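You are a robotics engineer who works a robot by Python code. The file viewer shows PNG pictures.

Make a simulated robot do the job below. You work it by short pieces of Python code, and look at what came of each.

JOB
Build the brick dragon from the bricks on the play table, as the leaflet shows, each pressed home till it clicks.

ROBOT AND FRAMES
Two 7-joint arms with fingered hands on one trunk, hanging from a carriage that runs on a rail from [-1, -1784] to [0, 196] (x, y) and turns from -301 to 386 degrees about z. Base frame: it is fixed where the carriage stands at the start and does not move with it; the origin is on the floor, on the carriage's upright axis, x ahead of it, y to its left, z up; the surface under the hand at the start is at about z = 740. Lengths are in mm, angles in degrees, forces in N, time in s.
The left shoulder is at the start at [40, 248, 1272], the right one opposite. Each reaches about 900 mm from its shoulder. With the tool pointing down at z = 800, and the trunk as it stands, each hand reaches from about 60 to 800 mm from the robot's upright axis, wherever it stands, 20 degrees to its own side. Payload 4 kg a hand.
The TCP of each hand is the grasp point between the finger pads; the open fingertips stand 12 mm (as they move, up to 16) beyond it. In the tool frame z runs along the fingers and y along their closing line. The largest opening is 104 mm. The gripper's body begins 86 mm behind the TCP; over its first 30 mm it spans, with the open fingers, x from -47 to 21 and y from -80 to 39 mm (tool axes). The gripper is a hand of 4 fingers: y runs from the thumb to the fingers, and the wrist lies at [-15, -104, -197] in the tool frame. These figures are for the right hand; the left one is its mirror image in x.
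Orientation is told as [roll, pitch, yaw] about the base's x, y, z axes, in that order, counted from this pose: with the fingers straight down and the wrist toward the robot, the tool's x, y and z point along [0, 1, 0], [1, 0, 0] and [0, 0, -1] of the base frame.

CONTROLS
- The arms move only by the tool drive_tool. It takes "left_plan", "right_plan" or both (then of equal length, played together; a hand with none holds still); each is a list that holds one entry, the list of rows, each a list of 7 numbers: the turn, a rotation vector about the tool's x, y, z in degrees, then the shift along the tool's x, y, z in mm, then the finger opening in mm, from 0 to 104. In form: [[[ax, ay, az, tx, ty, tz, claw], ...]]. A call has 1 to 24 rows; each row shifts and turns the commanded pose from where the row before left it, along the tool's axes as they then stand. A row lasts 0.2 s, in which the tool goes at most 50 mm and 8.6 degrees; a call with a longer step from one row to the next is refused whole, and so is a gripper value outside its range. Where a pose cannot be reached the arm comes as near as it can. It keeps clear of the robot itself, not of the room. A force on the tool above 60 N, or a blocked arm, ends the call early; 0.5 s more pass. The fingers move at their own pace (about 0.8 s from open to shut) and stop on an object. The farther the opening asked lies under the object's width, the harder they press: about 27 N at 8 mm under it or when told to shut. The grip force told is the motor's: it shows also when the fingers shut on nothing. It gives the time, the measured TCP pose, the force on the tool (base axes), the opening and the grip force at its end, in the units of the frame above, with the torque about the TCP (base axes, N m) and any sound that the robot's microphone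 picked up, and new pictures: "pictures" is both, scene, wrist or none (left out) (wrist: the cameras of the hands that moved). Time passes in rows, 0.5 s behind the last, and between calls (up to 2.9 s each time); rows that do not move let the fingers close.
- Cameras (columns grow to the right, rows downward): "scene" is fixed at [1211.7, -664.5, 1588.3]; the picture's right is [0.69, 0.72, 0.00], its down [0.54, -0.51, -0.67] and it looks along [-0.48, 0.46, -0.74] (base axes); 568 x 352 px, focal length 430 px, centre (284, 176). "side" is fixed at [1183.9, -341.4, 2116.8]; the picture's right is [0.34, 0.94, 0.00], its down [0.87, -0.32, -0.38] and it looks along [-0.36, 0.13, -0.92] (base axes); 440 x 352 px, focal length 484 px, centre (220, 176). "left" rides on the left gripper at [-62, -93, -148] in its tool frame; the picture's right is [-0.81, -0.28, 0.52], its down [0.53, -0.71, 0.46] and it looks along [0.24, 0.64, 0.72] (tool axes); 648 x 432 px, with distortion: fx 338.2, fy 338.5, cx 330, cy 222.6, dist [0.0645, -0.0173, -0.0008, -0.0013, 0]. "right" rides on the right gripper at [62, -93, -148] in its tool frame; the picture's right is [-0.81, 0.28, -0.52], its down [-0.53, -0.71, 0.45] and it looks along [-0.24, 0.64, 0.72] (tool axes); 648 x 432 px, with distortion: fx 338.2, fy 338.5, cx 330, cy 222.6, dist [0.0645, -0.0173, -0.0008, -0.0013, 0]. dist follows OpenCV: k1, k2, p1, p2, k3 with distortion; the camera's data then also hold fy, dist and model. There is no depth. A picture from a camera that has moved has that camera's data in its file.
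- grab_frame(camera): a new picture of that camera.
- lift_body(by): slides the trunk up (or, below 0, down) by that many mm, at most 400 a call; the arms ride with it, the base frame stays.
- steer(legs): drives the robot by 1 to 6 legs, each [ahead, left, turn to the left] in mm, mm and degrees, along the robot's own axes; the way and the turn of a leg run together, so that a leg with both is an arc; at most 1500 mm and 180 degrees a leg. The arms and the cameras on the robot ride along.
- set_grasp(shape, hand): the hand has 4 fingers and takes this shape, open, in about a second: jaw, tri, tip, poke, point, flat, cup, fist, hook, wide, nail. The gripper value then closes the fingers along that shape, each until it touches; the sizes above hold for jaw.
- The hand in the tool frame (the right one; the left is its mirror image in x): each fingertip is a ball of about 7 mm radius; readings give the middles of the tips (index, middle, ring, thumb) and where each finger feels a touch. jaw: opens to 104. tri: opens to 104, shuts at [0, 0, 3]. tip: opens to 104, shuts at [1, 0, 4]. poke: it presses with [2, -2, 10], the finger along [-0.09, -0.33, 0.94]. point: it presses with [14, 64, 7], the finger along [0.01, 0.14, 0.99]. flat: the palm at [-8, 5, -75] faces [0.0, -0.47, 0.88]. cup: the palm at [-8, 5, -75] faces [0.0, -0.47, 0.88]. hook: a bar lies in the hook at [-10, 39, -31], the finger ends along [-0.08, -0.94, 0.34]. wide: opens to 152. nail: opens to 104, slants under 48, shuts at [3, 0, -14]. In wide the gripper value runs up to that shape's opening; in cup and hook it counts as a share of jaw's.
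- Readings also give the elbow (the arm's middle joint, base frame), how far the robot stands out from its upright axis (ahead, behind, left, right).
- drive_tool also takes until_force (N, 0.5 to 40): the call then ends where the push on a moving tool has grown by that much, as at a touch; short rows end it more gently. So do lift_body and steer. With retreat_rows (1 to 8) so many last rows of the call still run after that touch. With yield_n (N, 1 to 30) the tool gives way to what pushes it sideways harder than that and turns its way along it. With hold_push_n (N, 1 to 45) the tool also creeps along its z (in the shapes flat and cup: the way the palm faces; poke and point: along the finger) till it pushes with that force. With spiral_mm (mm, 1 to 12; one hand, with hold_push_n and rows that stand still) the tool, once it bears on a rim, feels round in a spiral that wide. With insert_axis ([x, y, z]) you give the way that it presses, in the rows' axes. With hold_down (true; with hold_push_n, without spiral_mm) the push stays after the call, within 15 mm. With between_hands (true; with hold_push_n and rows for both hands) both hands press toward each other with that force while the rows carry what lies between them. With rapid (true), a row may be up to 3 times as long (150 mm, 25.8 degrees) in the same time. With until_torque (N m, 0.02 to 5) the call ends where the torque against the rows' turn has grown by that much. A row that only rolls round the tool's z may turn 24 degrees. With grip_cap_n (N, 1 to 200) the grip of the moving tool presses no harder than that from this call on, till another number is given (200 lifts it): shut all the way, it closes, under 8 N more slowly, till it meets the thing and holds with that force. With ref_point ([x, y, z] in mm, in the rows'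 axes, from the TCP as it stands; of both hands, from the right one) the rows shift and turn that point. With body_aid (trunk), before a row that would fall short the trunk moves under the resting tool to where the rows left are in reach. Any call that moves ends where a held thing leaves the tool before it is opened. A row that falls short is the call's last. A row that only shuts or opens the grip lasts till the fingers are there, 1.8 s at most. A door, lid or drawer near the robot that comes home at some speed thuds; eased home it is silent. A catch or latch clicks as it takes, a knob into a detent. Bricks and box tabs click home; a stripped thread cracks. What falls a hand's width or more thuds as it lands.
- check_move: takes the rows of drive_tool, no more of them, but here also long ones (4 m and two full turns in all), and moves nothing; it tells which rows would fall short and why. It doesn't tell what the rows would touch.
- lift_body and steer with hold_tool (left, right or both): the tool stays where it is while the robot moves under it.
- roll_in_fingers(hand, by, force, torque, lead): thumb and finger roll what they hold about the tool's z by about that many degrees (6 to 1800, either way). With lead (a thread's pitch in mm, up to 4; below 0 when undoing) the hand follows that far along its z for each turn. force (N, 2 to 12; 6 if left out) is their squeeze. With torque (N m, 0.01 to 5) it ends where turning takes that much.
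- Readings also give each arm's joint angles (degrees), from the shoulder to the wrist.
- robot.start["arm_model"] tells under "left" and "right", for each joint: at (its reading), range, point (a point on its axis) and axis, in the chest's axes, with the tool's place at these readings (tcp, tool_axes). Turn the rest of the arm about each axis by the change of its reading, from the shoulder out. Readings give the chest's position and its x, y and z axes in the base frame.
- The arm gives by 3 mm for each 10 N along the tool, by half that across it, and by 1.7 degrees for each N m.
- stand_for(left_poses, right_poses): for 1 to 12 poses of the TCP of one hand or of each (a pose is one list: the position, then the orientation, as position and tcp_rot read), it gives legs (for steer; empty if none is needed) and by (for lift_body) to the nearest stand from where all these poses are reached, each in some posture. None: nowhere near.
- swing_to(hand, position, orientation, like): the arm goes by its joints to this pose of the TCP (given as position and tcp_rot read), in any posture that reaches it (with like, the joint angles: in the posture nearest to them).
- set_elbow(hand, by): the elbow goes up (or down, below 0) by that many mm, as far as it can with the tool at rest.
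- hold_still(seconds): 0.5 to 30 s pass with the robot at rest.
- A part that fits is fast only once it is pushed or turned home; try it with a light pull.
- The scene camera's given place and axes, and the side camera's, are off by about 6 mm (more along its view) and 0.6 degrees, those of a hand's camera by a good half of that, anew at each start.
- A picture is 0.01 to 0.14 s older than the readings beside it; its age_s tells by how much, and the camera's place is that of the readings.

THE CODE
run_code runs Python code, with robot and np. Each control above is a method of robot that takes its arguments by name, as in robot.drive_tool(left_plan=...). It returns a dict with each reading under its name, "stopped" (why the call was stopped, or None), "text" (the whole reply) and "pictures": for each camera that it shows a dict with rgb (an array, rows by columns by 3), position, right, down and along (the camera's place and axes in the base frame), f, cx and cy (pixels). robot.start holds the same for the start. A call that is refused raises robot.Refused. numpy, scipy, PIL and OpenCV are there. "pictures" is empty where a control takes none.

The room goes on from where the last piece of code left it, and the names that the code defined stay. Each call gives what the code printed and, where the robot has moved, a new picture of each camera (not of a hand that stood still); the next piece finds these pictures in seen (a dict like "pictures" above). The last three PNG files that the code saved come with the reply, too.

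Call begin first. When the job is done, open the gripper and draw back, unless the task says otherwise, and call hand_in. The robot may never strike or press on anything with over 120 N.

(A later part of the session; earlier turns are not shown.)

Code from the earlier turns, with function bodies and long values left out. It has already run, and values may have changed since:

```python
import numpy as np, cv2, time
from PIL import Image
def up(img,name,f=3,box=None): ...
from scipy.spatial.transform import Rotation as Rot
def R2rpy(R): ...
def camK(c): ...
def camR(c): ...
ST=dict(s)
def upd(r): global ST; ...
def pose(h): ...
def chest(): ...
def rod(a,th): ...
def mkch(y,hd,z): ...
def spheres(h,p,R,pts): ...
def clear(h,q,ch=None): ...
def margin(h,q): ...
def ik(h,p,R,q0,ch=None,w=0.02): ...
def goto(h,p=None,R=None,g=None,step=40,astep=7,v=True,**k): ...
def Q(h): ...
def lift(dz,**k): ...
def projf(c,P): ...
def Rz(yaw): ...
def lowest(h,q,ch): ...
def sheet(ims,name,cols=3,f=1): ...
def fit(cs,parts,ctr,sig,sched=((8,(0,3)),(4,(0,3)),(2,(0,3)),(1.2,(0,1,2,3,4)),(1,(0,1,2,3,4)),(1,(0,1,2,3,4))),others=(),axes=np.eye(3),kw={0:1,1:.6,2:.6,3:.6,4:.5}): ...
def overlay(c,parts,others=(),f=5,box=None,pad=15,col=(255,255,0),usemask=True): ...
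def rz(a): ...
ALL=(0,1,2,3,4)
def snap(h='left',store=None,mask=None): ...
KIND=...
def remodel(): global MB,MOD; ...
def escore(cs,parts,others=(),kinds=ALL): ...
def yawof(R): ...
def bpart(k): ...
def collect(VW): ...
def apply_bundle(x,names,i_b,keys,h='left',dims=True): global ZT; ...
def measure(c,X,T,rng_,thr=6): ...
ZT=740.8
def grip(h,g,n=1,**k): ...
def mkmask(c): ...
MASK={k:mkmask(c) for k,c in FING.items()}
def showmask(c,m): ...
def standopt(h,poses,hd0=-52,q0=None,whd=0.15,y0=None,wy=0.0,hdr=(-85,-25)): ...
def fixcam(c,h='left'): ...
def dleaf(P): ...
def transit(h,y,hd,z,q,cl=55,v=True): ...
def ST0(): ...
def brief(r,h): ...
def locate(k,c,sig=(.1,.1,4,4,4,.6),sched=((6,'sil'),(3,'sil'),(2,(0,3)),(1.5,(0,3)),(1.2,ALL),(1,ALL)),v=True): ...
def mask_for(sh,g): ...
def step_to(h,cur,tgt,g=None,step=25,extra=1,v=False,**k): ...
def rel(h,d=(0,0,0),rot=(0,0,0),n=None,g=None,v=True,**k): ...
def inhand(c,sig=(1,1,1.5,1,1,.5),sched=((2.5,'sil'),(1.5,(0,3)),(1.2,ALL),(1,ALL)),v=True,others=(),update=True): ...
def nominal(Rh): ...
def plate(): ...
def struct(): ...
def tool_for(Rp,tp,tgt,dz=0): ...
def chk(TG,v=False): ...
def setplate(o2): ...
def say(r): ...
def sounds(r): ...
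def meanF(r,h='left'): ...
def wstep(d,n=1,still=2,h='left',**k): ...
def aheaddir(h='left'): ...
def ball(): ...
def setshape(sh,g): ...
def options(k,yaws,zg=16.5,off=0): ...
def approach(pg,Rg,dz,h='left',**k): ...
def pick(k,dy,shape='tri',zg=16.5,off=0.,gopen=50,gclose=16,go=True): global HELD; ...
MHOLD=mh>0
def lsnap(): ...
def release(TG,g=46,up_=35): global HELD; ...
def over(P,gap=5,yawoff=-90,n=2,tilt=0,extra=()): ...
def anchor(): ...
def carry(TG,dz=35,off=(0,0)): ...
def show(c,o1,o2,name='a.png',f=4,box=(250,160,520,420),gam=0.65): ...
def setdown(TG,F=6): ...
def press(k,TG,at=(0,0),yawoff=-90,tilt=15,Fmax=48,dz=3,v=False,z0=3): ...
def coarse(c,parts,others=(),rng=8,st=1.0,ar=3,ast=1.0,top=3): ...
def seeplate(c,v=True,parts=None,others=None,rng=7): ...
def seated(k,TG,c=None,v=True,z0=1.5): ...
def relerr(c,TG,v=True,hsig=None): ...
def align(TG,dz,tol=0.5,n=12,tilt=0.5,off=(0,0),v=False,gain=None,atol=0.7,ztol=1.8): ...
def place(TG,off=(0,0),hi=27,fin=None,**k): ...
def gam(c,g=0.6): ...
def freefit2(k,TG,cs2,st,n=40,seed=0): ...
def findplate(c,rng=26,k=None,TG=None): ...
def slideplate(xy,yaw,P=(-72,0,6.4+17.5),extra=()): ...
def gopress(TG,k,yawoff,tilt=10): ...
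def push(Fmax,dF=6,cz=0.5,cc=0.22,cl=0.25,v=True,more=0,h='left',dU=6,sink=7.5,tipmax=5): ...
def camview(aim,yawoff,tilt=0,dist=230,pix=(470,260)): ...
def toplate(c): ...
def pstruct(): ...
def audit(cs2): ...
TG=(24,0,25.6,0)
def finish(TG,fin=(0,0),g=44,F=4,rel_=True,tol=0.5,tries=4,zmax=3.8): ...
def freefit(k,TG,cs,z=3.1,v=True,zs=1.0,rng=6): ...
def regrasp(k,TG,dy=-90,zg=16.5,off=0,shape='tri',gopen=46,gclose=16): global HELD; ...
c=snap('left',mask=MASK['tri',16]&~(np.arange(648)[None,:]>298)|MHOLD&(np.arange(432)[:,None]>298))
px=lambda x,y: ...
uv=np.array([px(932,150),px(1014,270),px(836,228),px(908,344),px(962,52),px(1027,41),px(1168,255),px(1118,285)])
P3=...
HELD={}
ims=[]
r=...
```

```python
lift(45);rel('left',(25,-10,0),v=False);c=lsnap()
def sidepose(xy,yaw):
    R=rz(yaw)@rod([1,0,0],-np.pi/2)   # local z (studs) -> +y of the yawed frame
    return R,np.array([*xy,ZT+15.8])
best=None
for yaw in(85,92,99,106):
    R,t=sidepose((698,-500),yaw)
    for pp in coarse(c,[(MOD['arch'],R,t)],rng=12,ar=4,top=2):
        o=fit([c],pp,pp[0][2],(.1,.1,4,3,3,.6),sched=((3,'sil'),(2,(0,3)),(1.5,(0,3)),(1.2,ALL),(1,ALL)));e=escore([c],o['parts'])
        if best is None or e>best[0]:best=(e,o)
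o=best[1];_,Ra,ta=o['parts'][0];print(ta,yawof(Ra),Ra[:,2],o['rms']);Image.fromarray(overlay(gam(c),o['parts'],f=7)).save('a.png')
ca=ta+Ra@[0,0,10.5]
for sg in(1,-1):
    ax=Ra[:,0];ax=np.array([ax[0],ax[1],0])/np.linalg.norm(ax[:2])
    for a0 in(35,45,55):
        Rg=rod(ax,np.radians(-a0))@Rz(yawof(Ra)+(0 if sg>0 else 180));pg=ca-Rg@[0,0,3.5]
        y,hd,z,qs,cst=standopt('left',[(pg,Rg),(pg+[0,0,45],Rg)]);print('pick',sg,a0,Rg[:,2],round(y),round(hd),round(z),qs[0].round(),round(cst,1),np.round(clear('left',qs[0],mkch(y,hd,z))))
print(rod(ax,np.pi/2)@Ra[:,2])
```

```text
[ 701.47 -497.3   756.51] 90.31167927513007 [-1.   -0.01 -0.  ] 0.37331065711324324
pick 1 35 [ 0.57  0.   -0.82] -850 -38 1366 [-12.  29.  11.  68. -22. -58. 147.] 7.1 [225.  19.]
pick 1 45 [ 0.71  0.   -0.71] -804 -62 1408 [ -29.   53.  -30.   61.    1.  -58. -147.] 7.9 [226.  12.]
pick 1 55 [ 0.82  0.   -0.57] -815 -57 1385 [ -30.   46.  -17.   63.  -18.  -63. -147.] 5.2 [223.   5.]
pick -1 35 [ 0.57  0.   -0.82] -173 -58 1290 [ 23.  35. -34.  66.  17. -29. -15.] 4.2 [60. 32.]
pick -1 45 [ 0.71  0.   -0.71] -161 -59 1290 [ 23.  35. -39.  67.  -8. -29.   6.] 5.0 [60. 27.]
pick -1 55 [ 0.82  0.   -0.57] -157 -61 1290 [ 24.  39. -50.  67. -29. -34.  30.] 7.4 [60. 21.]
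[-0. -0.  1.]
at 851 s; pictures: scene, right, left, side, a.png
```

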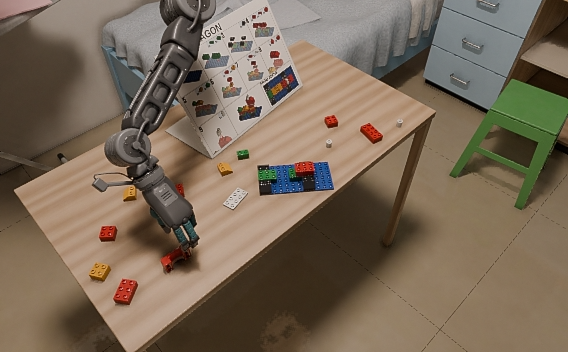

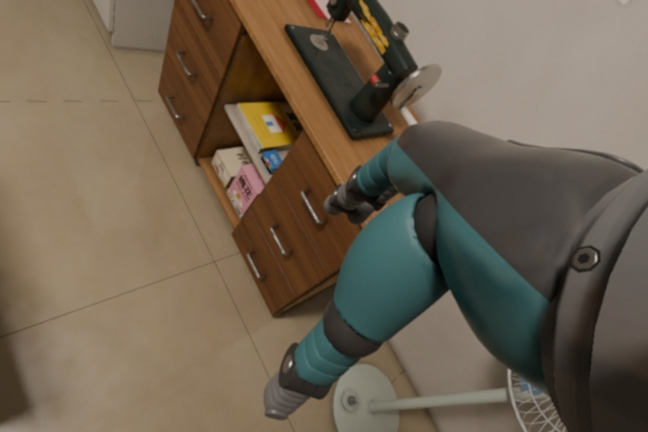

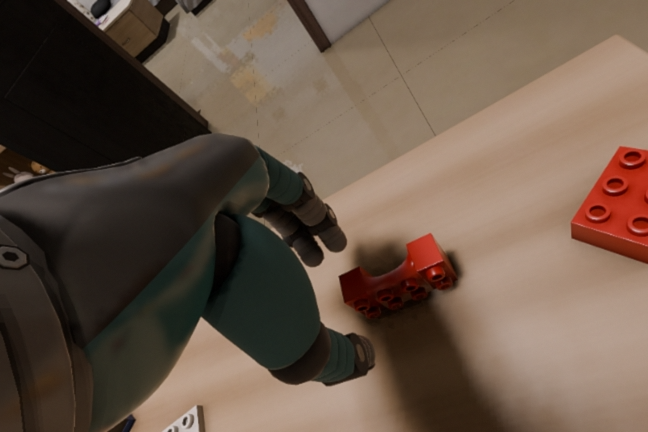

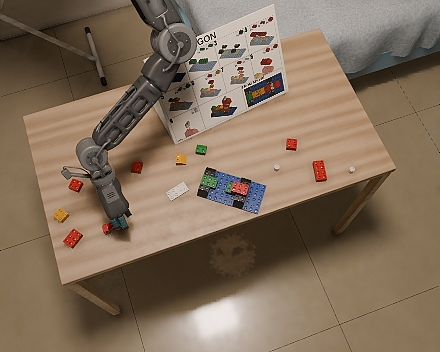

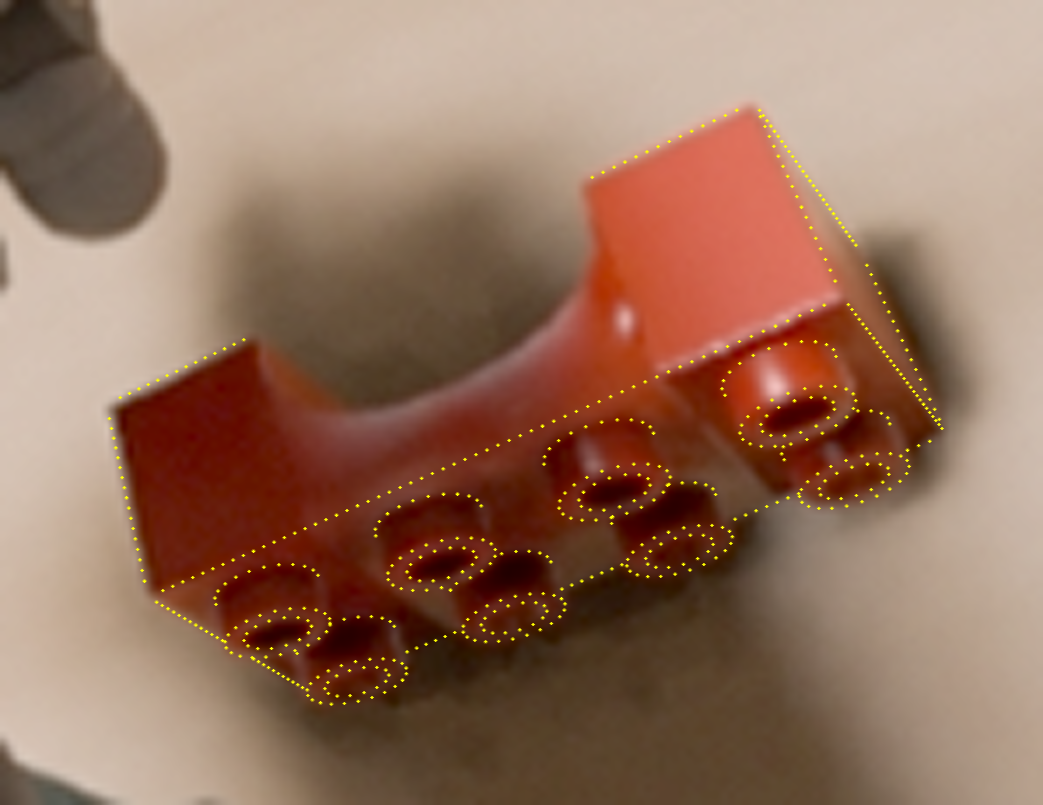

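```python
import inspect
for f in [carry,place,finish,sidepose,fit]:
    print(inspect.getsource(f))
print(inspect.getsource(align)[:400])
print({k:(KIND[k]) for k in KIND}); print({a:b for a,b in MOD['arch'].items() if np.ndim(b)==0})
print(list(MASK.keys()))
c=lsnap();ov=overlay(c,[(MOD['arch'],Ra,ta)],f=3,box=(200,150,520,400));sheet([ov],'a.png',1)
```

```text
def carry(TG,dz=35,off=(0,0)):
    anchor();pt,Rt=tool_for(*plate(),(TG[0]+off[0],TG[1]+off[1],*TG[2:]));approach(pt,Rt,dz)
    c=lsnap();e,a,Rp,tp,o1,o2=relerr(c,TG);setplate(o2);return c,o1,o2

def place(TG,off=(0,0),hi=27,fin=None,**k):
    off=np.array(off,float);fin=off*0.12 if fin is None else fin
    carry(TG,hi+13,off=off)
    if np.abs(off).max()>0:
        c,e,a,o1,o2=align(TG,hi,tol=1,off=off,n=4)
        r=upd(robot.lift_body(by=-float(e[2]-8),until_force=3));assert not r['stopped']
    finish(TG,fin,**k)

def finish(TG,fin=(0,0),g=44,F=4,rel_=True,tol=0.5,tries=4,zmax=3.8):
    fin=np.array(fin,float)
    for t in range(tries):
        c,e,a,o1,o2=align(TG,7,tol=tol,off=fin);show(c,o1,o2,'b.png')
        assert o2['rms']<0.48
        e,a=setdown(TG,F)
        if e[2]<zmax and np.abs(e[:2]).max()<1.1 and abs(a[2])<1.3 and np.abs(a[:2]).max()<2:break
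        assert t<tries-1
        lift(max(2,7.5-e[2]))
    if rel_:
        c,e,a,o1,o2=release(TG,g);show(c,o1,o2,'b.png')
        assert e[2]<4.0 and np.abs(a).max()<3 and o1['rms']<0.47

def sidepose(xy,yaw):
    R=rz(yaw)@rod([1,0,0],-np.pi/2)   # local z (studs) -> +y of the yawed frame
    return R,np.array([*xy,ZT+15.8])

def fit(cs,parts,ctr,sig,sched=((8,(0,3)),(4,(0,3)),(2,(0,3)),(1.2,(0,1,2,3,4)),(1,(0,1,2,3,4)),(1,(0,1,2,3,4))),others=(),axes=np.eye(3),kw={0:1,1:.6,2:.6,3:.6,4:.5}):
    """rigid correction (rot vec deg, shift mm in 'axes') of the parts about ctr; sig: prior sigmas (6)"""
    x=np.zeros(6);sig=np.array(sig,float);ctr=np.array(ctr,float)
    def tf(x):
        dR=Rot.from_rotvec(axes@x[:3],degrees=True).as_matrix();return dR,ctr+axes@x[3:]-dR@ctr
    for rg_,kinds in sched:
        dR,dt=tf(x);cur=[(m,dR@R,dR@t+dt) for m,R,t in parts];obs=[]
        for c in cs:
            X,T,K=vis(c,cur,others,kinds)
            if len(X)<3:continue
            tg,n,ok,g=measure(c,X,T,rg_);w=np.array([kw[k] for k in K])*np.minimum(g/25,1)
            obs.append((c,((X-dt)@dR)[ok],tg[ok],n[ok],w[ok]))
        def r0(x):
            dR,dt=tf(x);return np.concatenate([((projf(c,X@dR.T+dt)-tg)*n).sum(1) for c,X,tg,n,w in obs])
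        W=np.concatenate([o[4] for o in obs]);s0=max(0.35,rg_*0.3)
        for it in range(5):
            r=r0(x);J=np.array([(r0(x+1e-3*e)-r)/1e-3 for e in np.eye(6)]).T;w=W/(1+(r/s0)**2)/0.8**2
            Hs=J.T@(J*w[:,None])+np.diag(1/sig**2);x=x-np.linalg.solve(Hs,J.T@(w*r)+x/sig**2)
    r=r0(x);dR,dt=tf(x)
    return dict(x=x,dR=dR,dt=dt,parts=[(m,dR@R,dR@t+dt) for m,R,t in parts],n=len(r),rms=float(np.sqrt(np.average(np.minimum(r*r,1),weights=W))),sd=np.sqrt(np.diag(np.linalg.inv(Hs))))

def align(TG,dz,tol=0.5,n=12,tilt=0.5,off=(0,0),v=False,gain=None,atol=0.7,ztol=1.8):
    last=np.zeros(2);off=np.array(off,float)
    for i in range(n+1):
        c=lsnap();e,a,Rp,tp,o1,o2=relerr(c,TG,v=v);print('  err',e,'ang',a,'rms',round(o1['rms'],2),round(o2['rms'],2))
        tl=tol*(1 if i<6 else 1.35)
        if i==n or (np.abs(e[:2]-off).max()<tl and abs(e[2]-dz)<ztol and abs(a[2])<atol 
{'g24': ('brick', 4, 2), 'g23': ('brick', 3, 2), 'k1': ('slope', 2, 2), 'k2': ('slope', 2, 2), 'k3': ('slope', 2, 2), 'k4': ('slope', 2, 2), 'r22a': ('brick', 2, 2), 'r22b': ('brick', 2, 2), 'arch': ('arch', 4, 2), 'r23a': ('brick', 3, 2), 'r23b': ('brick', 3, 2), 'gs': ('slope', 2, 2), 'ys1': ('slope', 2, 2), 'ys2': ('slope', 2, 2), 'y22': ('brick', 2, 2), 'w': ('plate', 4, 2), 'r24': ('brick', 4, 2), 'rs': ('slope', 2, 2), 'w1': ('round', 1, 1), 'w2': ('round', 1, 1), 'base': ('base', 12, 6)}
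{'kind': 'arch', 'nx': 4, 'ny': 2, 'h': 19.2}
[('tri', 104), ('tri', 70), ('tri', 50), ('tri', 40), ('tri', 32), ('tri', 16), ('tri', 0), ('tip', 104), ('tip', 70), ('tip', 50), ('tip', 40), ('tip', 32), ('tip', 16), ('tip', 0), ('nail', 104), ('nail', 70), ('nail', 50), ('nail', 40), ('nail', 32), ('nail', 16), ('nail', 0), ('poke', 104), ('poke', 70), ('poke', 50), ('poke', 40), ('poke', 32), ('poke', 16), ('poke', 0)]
at 851 s; pictures: a.png
```

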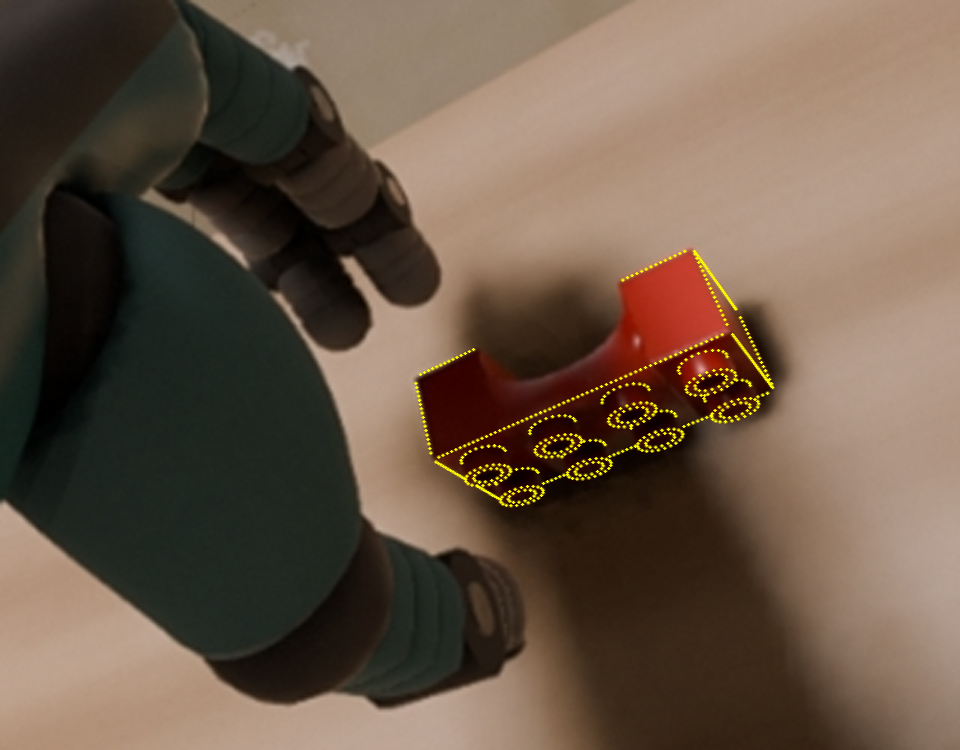

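```python
lift(40)
setshape('tip',64)
r=grip('left',62,2);print(np.round(r['left_fingertips'],1),r['left_gripper_width'])
r=grip('left',85,2);print(np.round(r['left_fingertips'],1),r['left_gripper_width'])
for a0 in (45,50,55):
    Rg=rod(ax,-np.radians(a0))@Rz(yawof(Ra)+180);pg=ca-Rg@[0,0,3.5]
    y,hd,z,qs,c=standopt('left',[(pg,Rg),(pg+[0,0,45],Rg)],hd0=-52);print(a0,round(y),round(hd),round(z),qs.round(),round(c,1),np.round(clear('left',qs[0],mkch(y,hd,z))),lowest('left',qs[0],mkch(y,hd,z)))
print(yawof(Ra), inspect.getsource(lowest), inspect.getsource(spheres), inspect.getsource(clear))
```

```text
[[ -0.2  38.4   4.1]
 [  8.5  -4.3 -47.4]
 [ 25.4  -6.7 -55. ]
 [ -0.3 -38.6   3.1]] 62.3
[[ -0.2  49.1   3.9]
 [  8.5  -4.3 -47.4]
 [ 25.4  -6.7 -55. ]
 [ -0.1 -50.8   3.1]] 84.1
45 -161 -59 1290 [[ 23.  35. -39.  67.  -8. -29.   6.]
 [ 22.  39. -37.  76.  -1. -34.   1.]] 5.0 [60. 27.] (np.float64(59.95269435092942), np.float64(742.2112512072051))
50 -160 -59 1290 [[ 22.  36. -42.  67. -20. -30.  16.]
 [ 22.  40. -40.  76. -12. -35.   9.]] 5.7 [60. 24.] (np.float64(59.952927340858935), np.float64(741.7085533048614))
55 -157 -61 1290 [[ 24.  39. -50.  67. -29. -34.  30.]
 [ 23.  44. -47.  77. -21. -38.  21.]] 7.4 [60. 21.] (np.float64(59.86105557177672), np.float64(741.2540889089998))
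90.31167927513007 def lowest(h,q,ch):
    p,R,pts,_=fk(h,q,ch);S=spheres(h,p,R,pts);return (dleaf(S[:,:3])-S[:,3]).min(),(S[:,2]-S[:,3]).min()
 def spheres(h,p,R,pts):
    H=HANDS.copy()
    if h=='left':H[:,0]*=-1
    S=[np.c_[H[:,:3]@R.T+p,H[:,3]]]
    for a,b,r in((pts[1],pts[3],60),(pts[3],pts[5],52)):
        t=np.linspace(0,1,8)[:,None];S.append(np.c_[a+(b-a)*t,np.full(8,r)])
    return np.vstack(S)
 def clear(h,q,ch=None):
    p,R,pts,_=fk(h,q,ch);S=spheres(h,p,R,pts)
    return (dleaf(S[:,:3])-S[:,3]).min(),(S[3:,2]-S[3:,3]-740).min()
at 856 s; pictures: scene, right, left, side
```

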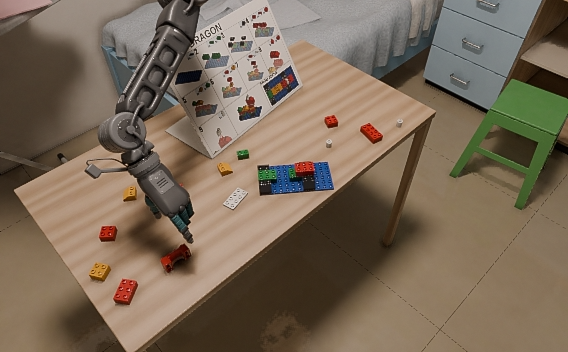

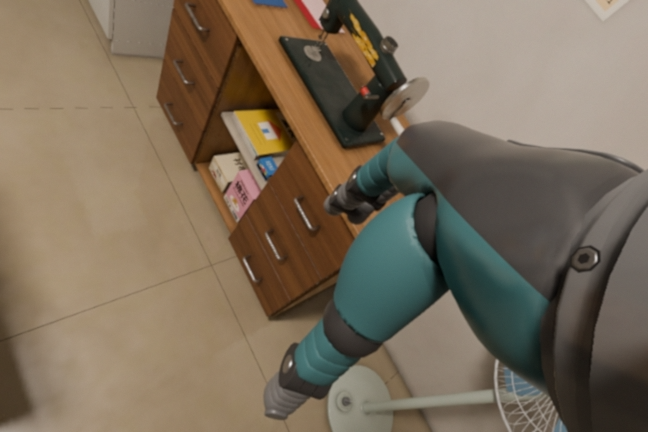

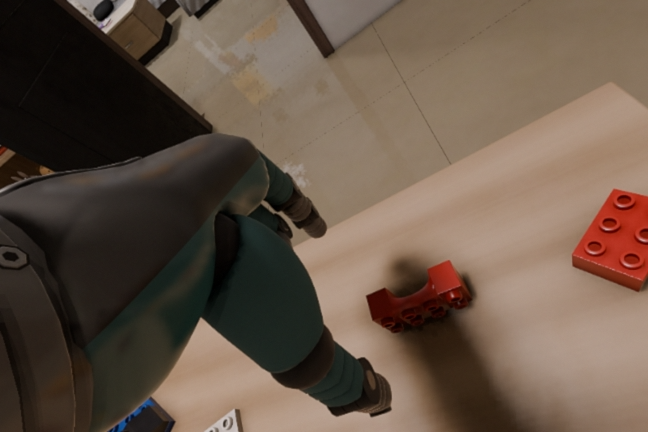

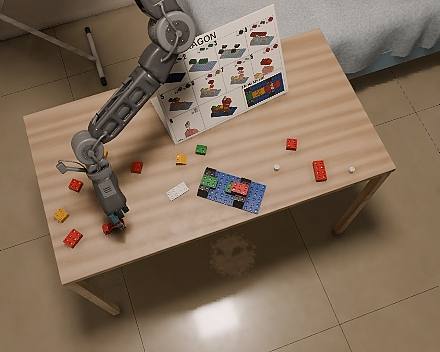

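```python
a0=50
Rg=rod(ax,-np.radians(a0))@Rz(yawof(Ra)+180);pg=ca-Rg@[0,0,3.5]
y,hd,z,qs,c=standopt('left',[(pg,Rg),(pg+[0,0,45],Rg)],hd0=-52)
ch=mkch(y,hd,z)
for xy in [(690,-480),(640,-470),(660,-430)]:
  for dyaw in(-60,-30,0,30,60):
    Rf=rz(dyaw)@rod(ax,np.pi/2)@Rg;pf=np.array([*xy,ZT+10.5])-Rf@[0,0,3.5]
    q=qs[1].copy();ok=True;mm=99;cl=999
    from scipy.spatial.transform import Slerp
    sl=Slerp([0,1],Rot.from_matrix([Rg,Rf]))
    for t in np.linspace(0,1,10):
        q,e=ik('left',(pg+[0,0,45])*(1-t)+(pf+[0,0,45])*t,sl(t).as_matrix(),q,ch);mm=min(mm,np.min(margin('left',q)));cl=min(cl,clear('left',q,ch)[0])
    q2,e2=ik('left',pf,Rf,q,ch)
    print(xy,dyaw,round(e,1),round(e2,1),q2.round(),round(mm),round(cl))
```

```text
(690, -480) -60 120.8 133.1 [ 60.  24. -61.  10.  94. -83. -99.] 8 77
(690, -480) -30 94.3 107.7 [ 55.  28. -43.  10.  97. -75. -79.] 8 77
(690, -480) 0 51.6 66.5 [ 49.  29. -27.  10.  97. -66. -64.] 8 77
(690, -480) 30 0.1 16.7 [ 45.  29. -19.  10. 103. -54. -51.] 13 77
(690, -480) 60 0.0 0.0 [ 18.  34. -16.  53.  82. -25.   2.] 62 77
(640, -470) -60 93.0 106.0 [ 59.  23. -64.  10.  97. -87. -97.] 8 77
(640, -470) -30 65.7 79.7 [ 54.  27. -43.  10.  97. -79. -79.] 8 77
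(640, -470) 0 22.8 38.4 [ 48.  28. -29.  10.  99. -70. -64.] 8 77
(640, -470) 30 0.0 0.0 [ 29.  34. -20.  36. 104. -51. -39.] 49 77
(640, -470) 60 0.0 0.0 [  9.  39. -19.  67.  68. -20.  24.] 63 67
(660, -430) -60 87.8 100.8 [  58.   26.  -61.   10.   94.  -89. -100.] 8 77
(660, -430) -30 63.5 77.5 [ 53.  30. -50.  10. 104. -81. -81.] 8 77
(660, -430) 0 22.8 38.3 [ 47.  32. -30.  10. 102. -72. -66.] 8 77
(660, -430) 30 0.0 0.0 [ 28.  37. -20.  35. 108. -54. -43.] 48 77
(660, -430) 60 0.0 0.0 [  5.  43. -18.  68.  81. -19.  13.] 63 77
at 856 s; pictures: none, as the robot has not moved
```

```python
transit('left',y,hd,z,qs[1])
c=lsnap()
o=fit([c],[(MOD['arch'],Ra,ta)],ca,(.1,.1,3,4,4,.6),sched=((6,'sil'),(3,'sil'),(2,(0,3)),(1.5,(0,3)),(1.2,ALL),(1,ALL)))
print(o['x'],o['n'],o['rms'],c['tp'],pg)
ov=overlay(c,o['parts'],f=3,box=(200,150,560,420));sheet([ov],'a.png',1)
```

```text
rail [0.5, -155.7, -59.3] None
[864.7] left p=[688.7, -498.4, 802.9] rot=[49.8, 0.0, -89.6] F=[0.3, -0.6, -0.3] M=[-0.01, 0.0, 0.02] w=84.1 gf=0.0 stop=None
  q [ 22.6  39.2 -39.9  75.3 -11.3 -35.3   8.2] want [ 23.  39. -40.  75. -12. -35.   9.] chest [0.1, -154.4, 1287.6] -59.4 [74. 69.]
[-0.01  0.02  0.02 -0.99 -0.45 -0.76] 604 0.3437909506179233 [ 687.98 -497.38  803.05] [ 688.29 -497.38  758.75]
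at 865 s; pictures: scene, right, left, side, a.png
```

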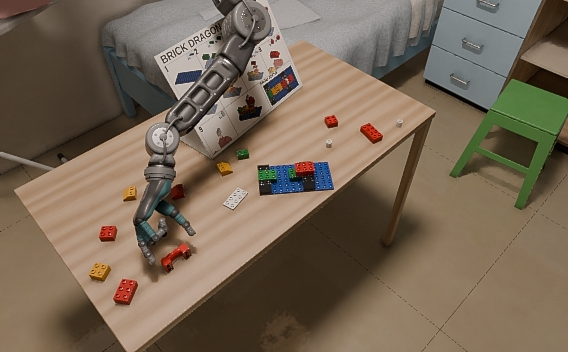

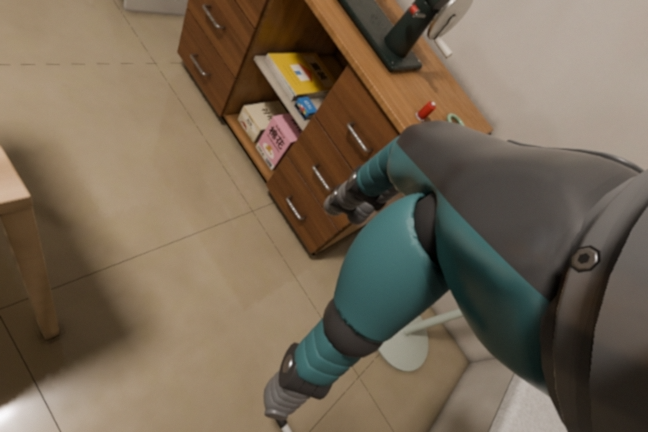

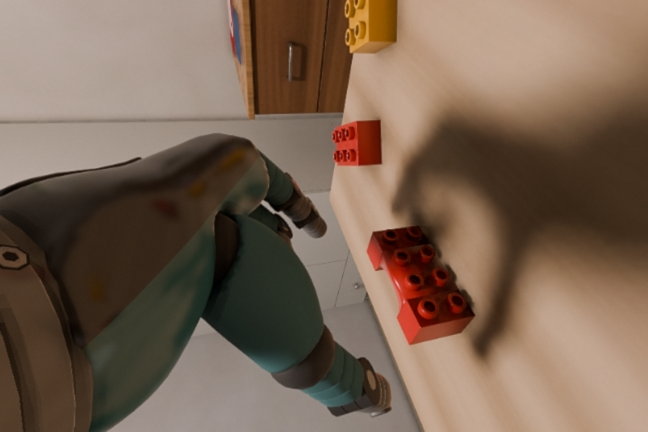

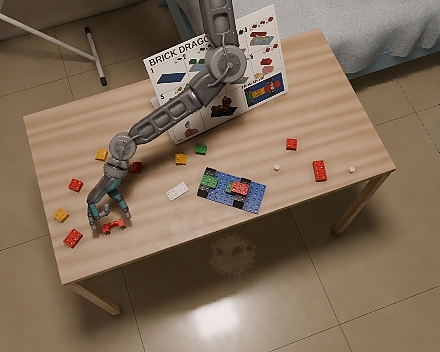

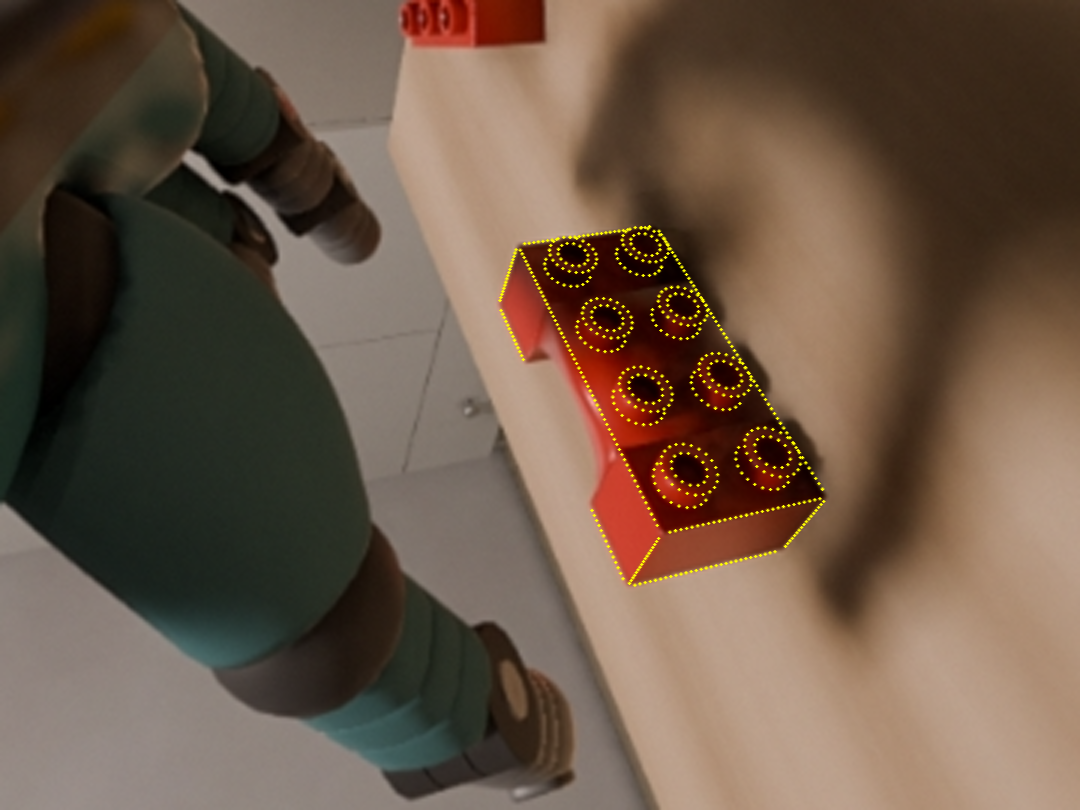

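```python
_,Ra,ta=o['parts'][0];ca=ta+Ra@[0,0,10.5]
pg=ca-c['tR']@[0,0,3.5];d=pg-c['tp'];print(d)
r=lift(d[2],until_force=3)
c=lsnap()
o=fit([c],[(MOD['arch'],Ra,ta)],ca,(.1,.1,1,2,2,.8),sched=((3,'sil'),(1.5,(0,3)),(1.2,ALL),(1,ALL)))
_,Ra,ta=o['parts'][0];ca=ta+Ra@[0,0,10.5]
print(o['rms'],'ball in arch frame',Ra.T@(c['tp']+c['tR']@[0,0,3.5]-ta))
ov=overlay(c,o['parts'],f=3,box=(200,150,560,420));sheet([ov],'a.png',1)
```

```text
[ -0.67  -0.45 -45.04]
0.3586340345955163 ball in arch frame [ 1.05  0.43 10.09]
at 868 s; pictures: scene, right, left, side, a.png
```

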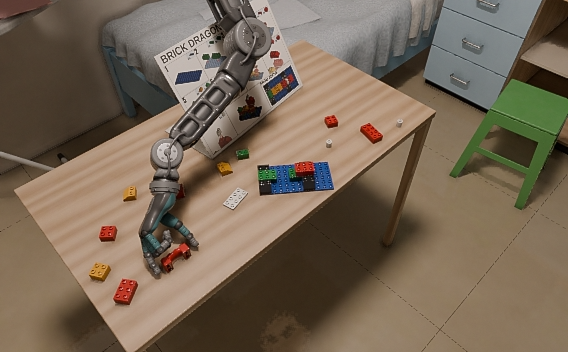

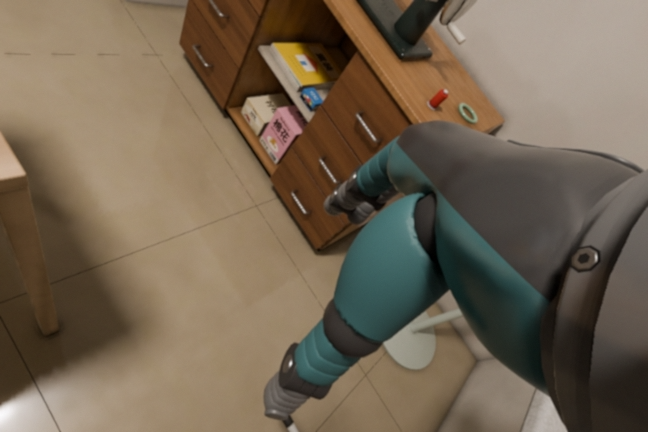

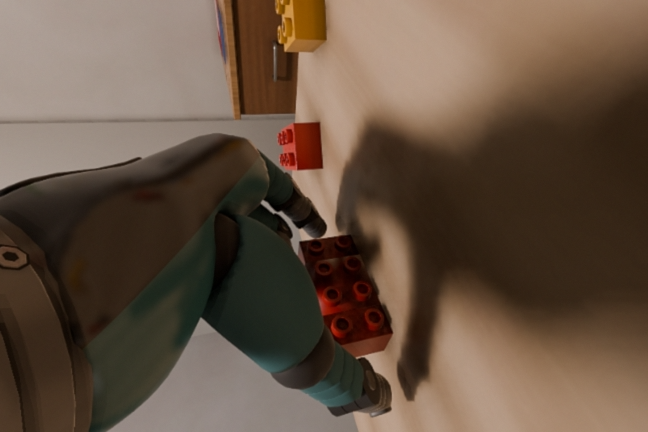

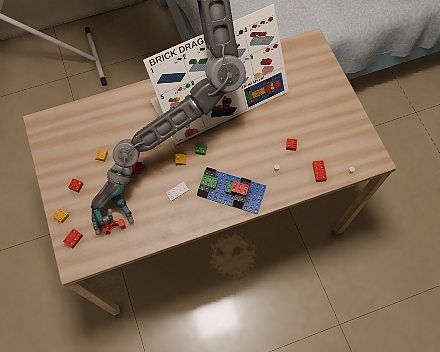

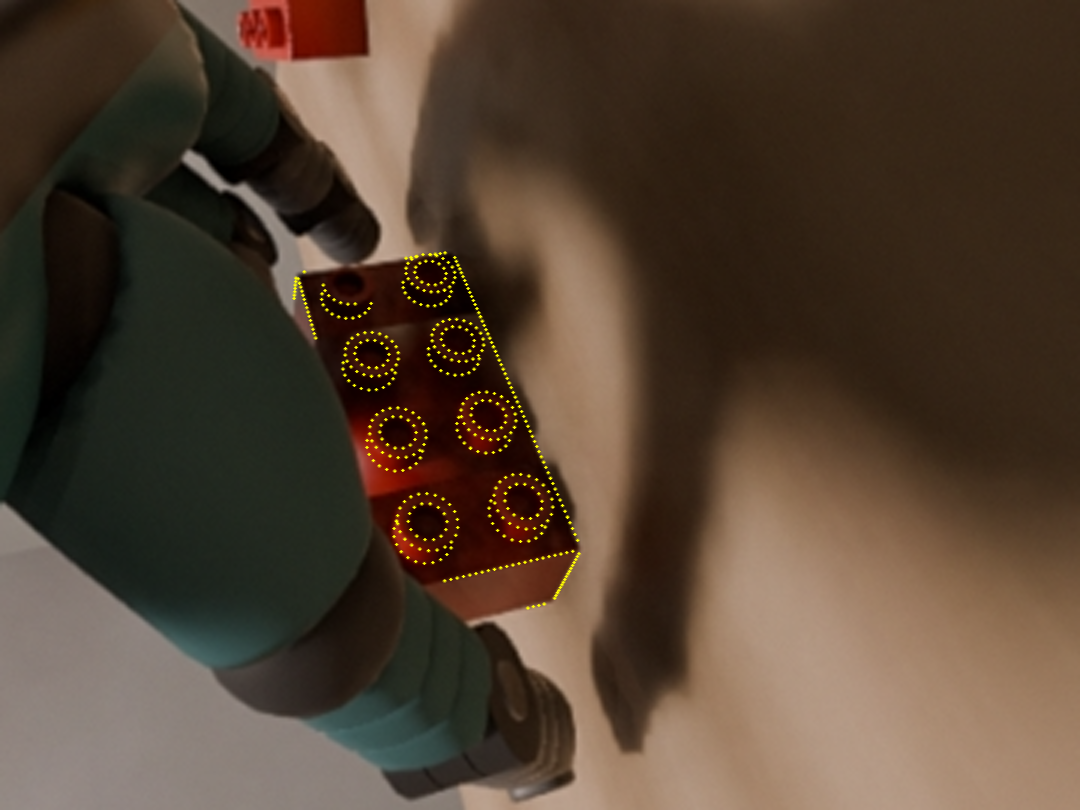

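```python
HELD=dict(k='arch',R=c['tR'].T@Ra,t=c['tR'].T@(ta-c['tp']));HELD['Rn']=HELD['R'].copy()
r=grip('left',66,1);r=grip('left',54,2);say(r);print(np.round(r['left_fingertips'],1))
r=lift(12);say(r)
c=snap('left',mask=mask_for('tip',50))
o=inhand(c,sig=(3,6,3,2,2,2),sched=((5,'sil'),(2.5,'sil'),(1.5,(0,3)),(1.2,ALL),(1,ALL)))
ov=overlay(c,o['parts'],f=3,box=(200,150,560,420));sheet([ov],'a.png',1)
```

```text
[870.5] z=757.9 F=[0.3, -0.1, 0.4] M=[0.01, 0.02, -0.01] w=55.5 gf=10.6 touch=[[-1.0, 30.8, 4.4], None, None, [-0.4, -32.1, 3.3]] []
[[  1.7  34.7   4.1]
 [  9.6  -2.5 -54.2]
 [ 24.9  -7.  -62.2]
 [ -0.2 -37.3   3.2]]
  [871.4] z=769.9 F=[0.1, 0.2, 0.3] M=[0.0, -0.01, 0.01] w=57.6 gf=11.6 touch=[[-0.3, 30.4, 4.6], None, None, [-0.4, -32.5, 3.3]] []
 inhand [ 6.8  -0.62 10.63] dev [ 0.54 -0.04 -0.57] chg [ 0.54 -0.04 -0.57 -0.04 -1.55 -0.32] n 358 rms 0.3
at 871 s; pictures: scene, right, left, side, a.png
```

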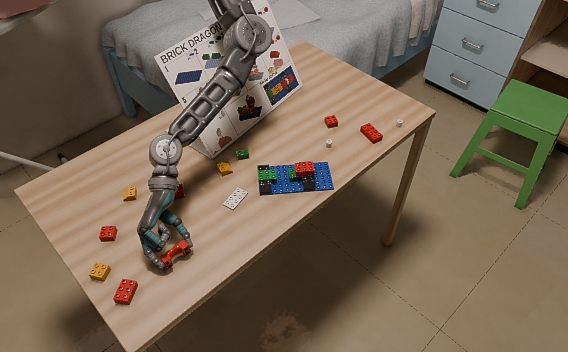

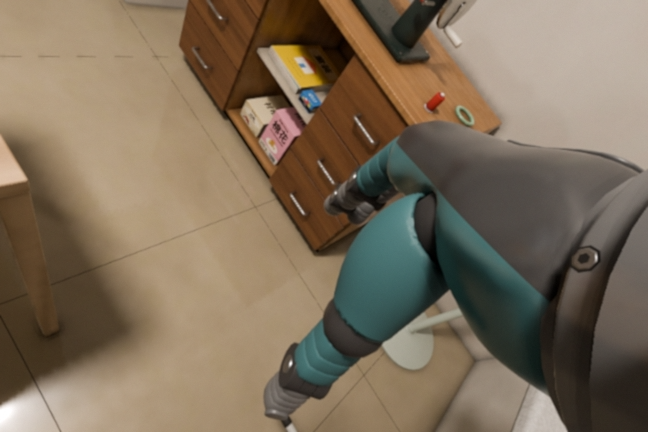

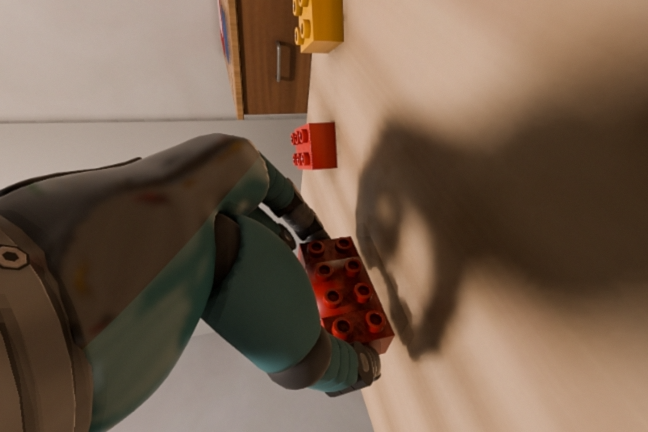

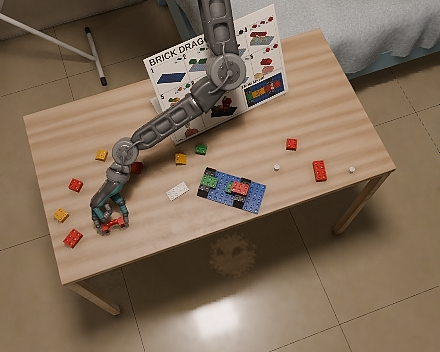

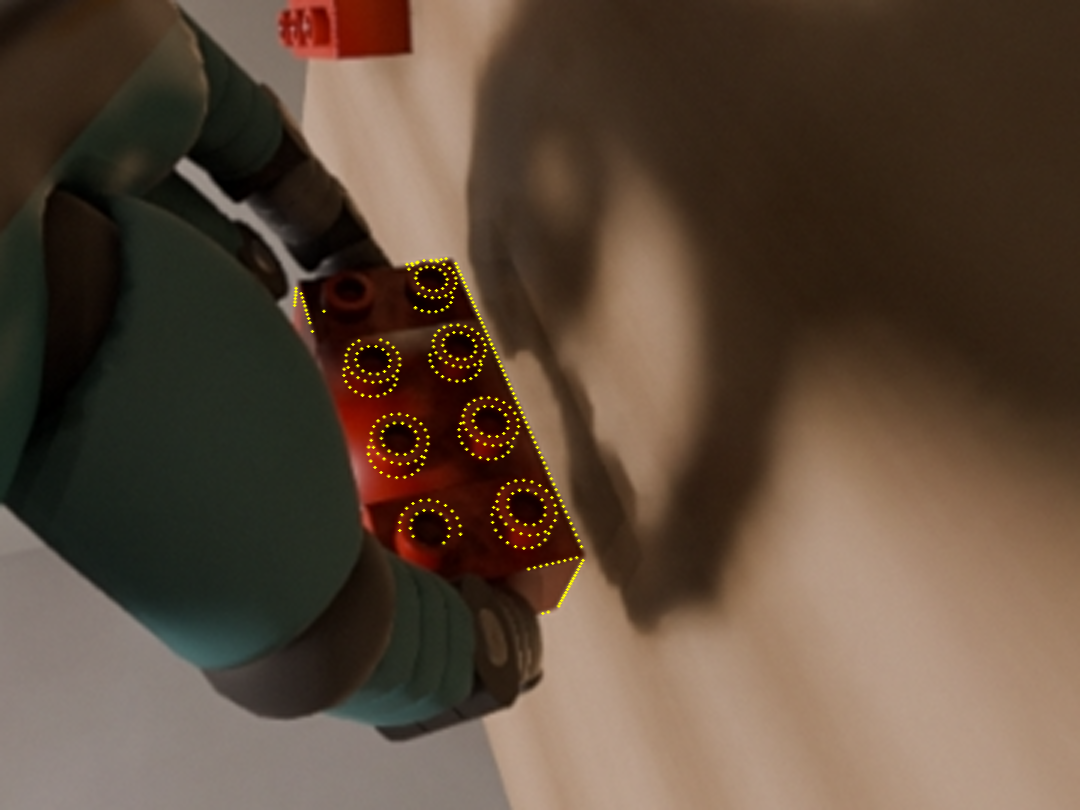

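```python
r=grip('left',51,2);say(r)
r=lift(35)
p0,R0=pose('left');ch=chest()
for dyaw in(60,75,90,110):
    Rf=rz(dyaw)@rod(ax,np.radians(87))@R0;pf=np.array([680,-475,ZT+10.5])-Rf@[0,0,3.5]
    q=Q('left');mm=99;cl=999
    sl=Slerp([0,1],Rot.from_matrix([R0,Rf]))
    for t in np.linspace(0,1,10):
        q,e=ik('left',p0*(1-t)+(pf+[0,0,50])*t,sl(t).as_matrix(),q,ch);mm=min(mm,np.min(margin('left',q)));cl=min(cl,clear('left',q,ch)[0])
    q2,e2=ik('left',pf,Rf,q,ch)
    print(dyaw,round(e,1),round(e2,1),q2.round(),round(mm),round(cl),np.round(clear('left',q2,ch)),(Rf@HELD['R'])[:,2], yawof(Rf@HELD['R']))
```

```text
[872.3] z=770.6 F=[0.7, 0.0, 0.3] M=[-0.03, -0.01, -0.01] w=54.8 gf=15.4 touch=[[-0.7, 31.5, 3.5], None, None, [0.2, -33.0, 2.8]] []
60 0.0 0.0 [ 17.  35. -16.  57.  71. -25.  13.] 62 72 [55. 13.] [-0.01 -0.05  1.  ] 150.28270276192265
75 0.0 0.0 [ 10.  27.  -5.  66.  29. -26.  50.] 51 14 [11. 13.] [-0.   -0.05  1.  ] 165.28270276192265
90 0.0 0.0 [  9.  13.   7.  70.  -2. -32.  70.] 38 -52 [-54.  13.] [ 0.01 -0.05  1.  ] -179.71729723807735
110 0.0 0.0 [ 12.   3.  12.  70. -34. -41.  98.] 26 -55 [-49.  13.] [ 0.03 -0.04  1.  ] -159.71729723807735
at 873 s; pictures: scene, right, left, side
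```

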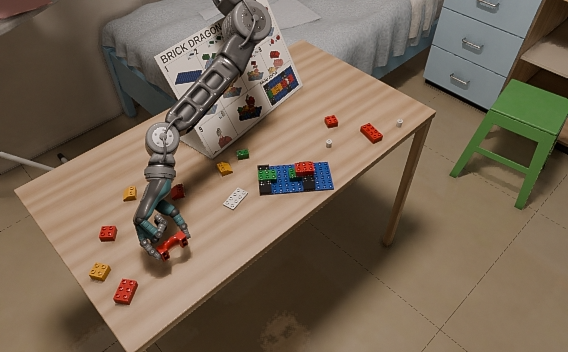

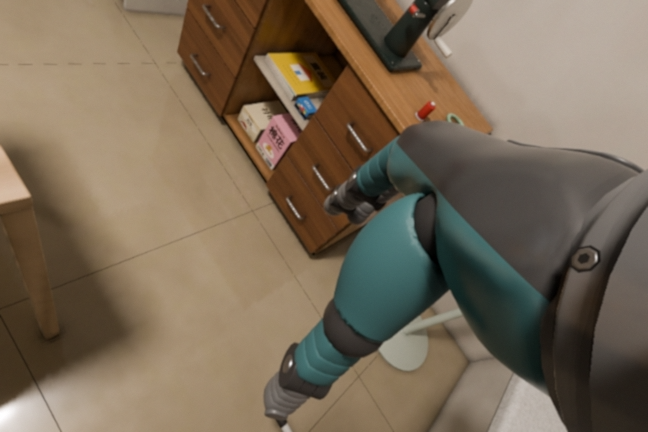

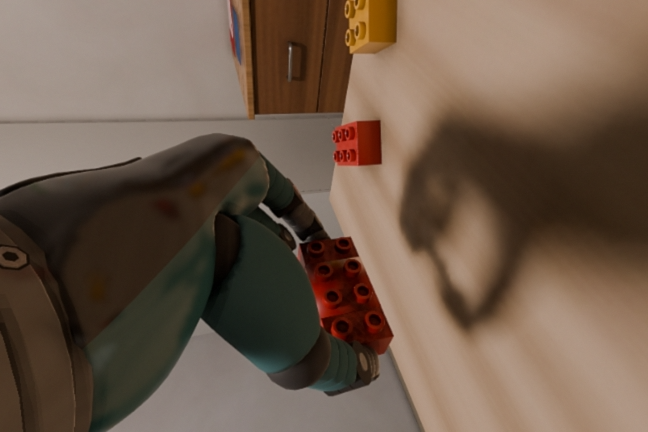

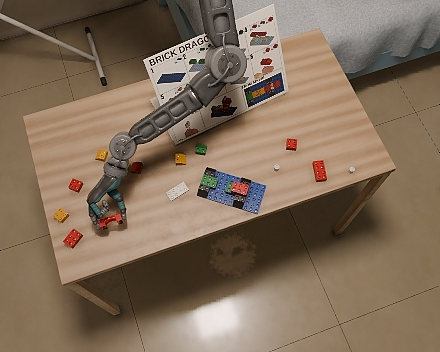

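```python
dyaw=54
Rf=rz(dyaw)@rod(ax,np.radians(86))@R0;pf=np.array([682,-480,ZT+10.5])-Rf@[0,0,3.5]
sl=Slerp([0,1],Rot.from_matrix([R0,Rf]))
for t in (.25,.5,.75,1):
    r=goto('left',p0*(1-t)+(pf+[0,0,45])*t,sl(t).as_matrix(),astep=5,v=False)
    cl=clear('left',Q('left'));print(Q('left'),np.round(cl),r['left_gripper_width'],r['left_gripper_force'],r['stopped'])
    assert cl[0]>40 and not r['stopped']
c=snap('left',mask=mask_for('tip',50))
o=inhand(c,sig=(3,6,3,2,2,2),sched=((5,'sil'),(2.5,'sil'),(1.5,(0,3)),(1.2,ALL),(1,ALL)))
print(o['parts'][0][1:])
ov=overlay(c,o['parts'],f=3,box=(200,150,560,420));sheet([ov],'a.png',1)
```

```text
[ 22.6  12.4  -0.4  69.4 -15.4 -65.9  81.8] [-25.  71.] 56.0 17.0 None
Traceback (most recent call last):
  File "code95", line 7, in <module>
    assert cl[0]>40 and not r['stopped']
           ^^^^^^^^^^^^^^^^^^^^^^^^^^^^^
AssertionError
at 879 s; pictures: scene, left, side
```

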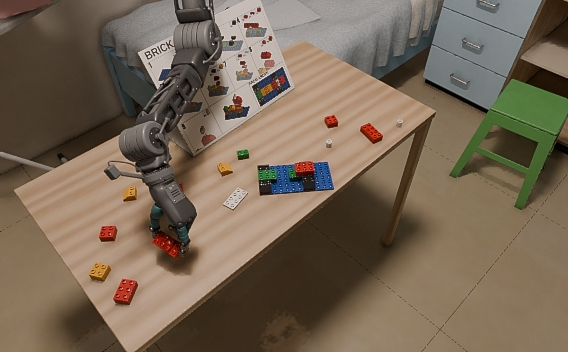

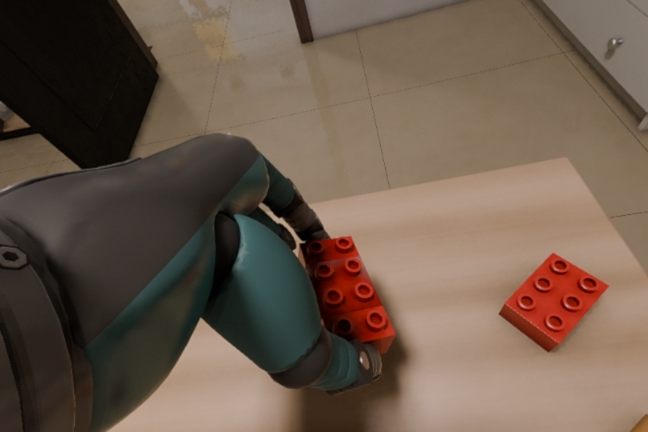

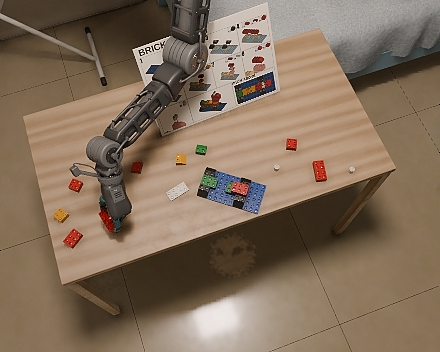

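```python
p,R=pose('left');print(p,R2rpy(R),'t',t,'wanted',R2rpy(sl(t).as_matrix()),R2rpy(R0),R2rpy(Rf))
print(r['text'])
up(seen['scene']['rgb'],'a.png',f=4,box=(110,0,330,180))
up(seen['side']['rgb'],'b.png',f=4,box=(100,0,320,160))
```

```text
[ 682.9 -498.7  806.8] [-19.5   4.2  13.7] t 0.25 wanted [-8.61 20.48  9.38] [0. 0. 0.] [-4.45 85.99 49.85]
clock: 879.1
left_position: [682.9, -498.7, 806.8]
left_tcp_rot: [-19.5, 4.2, 13.7]
left_wrist_force: [0.2, 0.0, -1.0]
left_moment: [0.03, -0.01, 0.0]
left_gripper_width: 56.0
left_gripper_force: 17.0
left_shape: tip
left_fingertips: [[0.9, 33.8, 4.1], [8.7, -2.5, -59.3], [24.2, -3.6, -66.4], [-0.8, -37.1, 3.2]]
left_touch: [[-0.1, 30.4, 4.2], -, -, [-0.4, -32.0, 3.1]]
left_joint angles: [22.6, 12.4, -0.4, 69.4, -15.4, -65.9, 81.8]
left_elbow: [369.7, -155.0, 1008.9]
right_position: [-49.2, -735.1, 1056.6]
right_tcp_rot: [0.1, 0.0, -59.3]
right_wrist_force: [0.2, -0.3, 0.1]
right_moment: [0.0, -0.01, 0.02]
right_gripper_width: 102.8
right_gripper_force: 0.0
right_shape: tri
right_fingertips: [[9.5, 53.9, 3.8], [-9.7, 59.7, 4.5], [-25.2, -6.8, -55.3], [-0.7, -58.6, 1.9]]
right_joint angles: [13.4, 76.0, -15.1, 128.7, 53.5, -69.8, 44.2]
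right_elbow: [-439.0, -515.0, 1211.5]
left joints allow a turn about the tool's z of: [70.0, -60.0]
trunk travel left (down, up): [-412.0, 351.0]
robot x, y, heading: [0.5, -155.7, -59.4]
stands out: [665.0, 94.0, 472.0, 640.0]
chest position: [-0.2, -155.4, 1290.5]
chest axes: [[0.5096, -0.8604, 0.0], [0.8604, 0.5096, 0.0], [0.0, 0.0, 1.0]]
at 879 s; pictures: a.png, b.png
```

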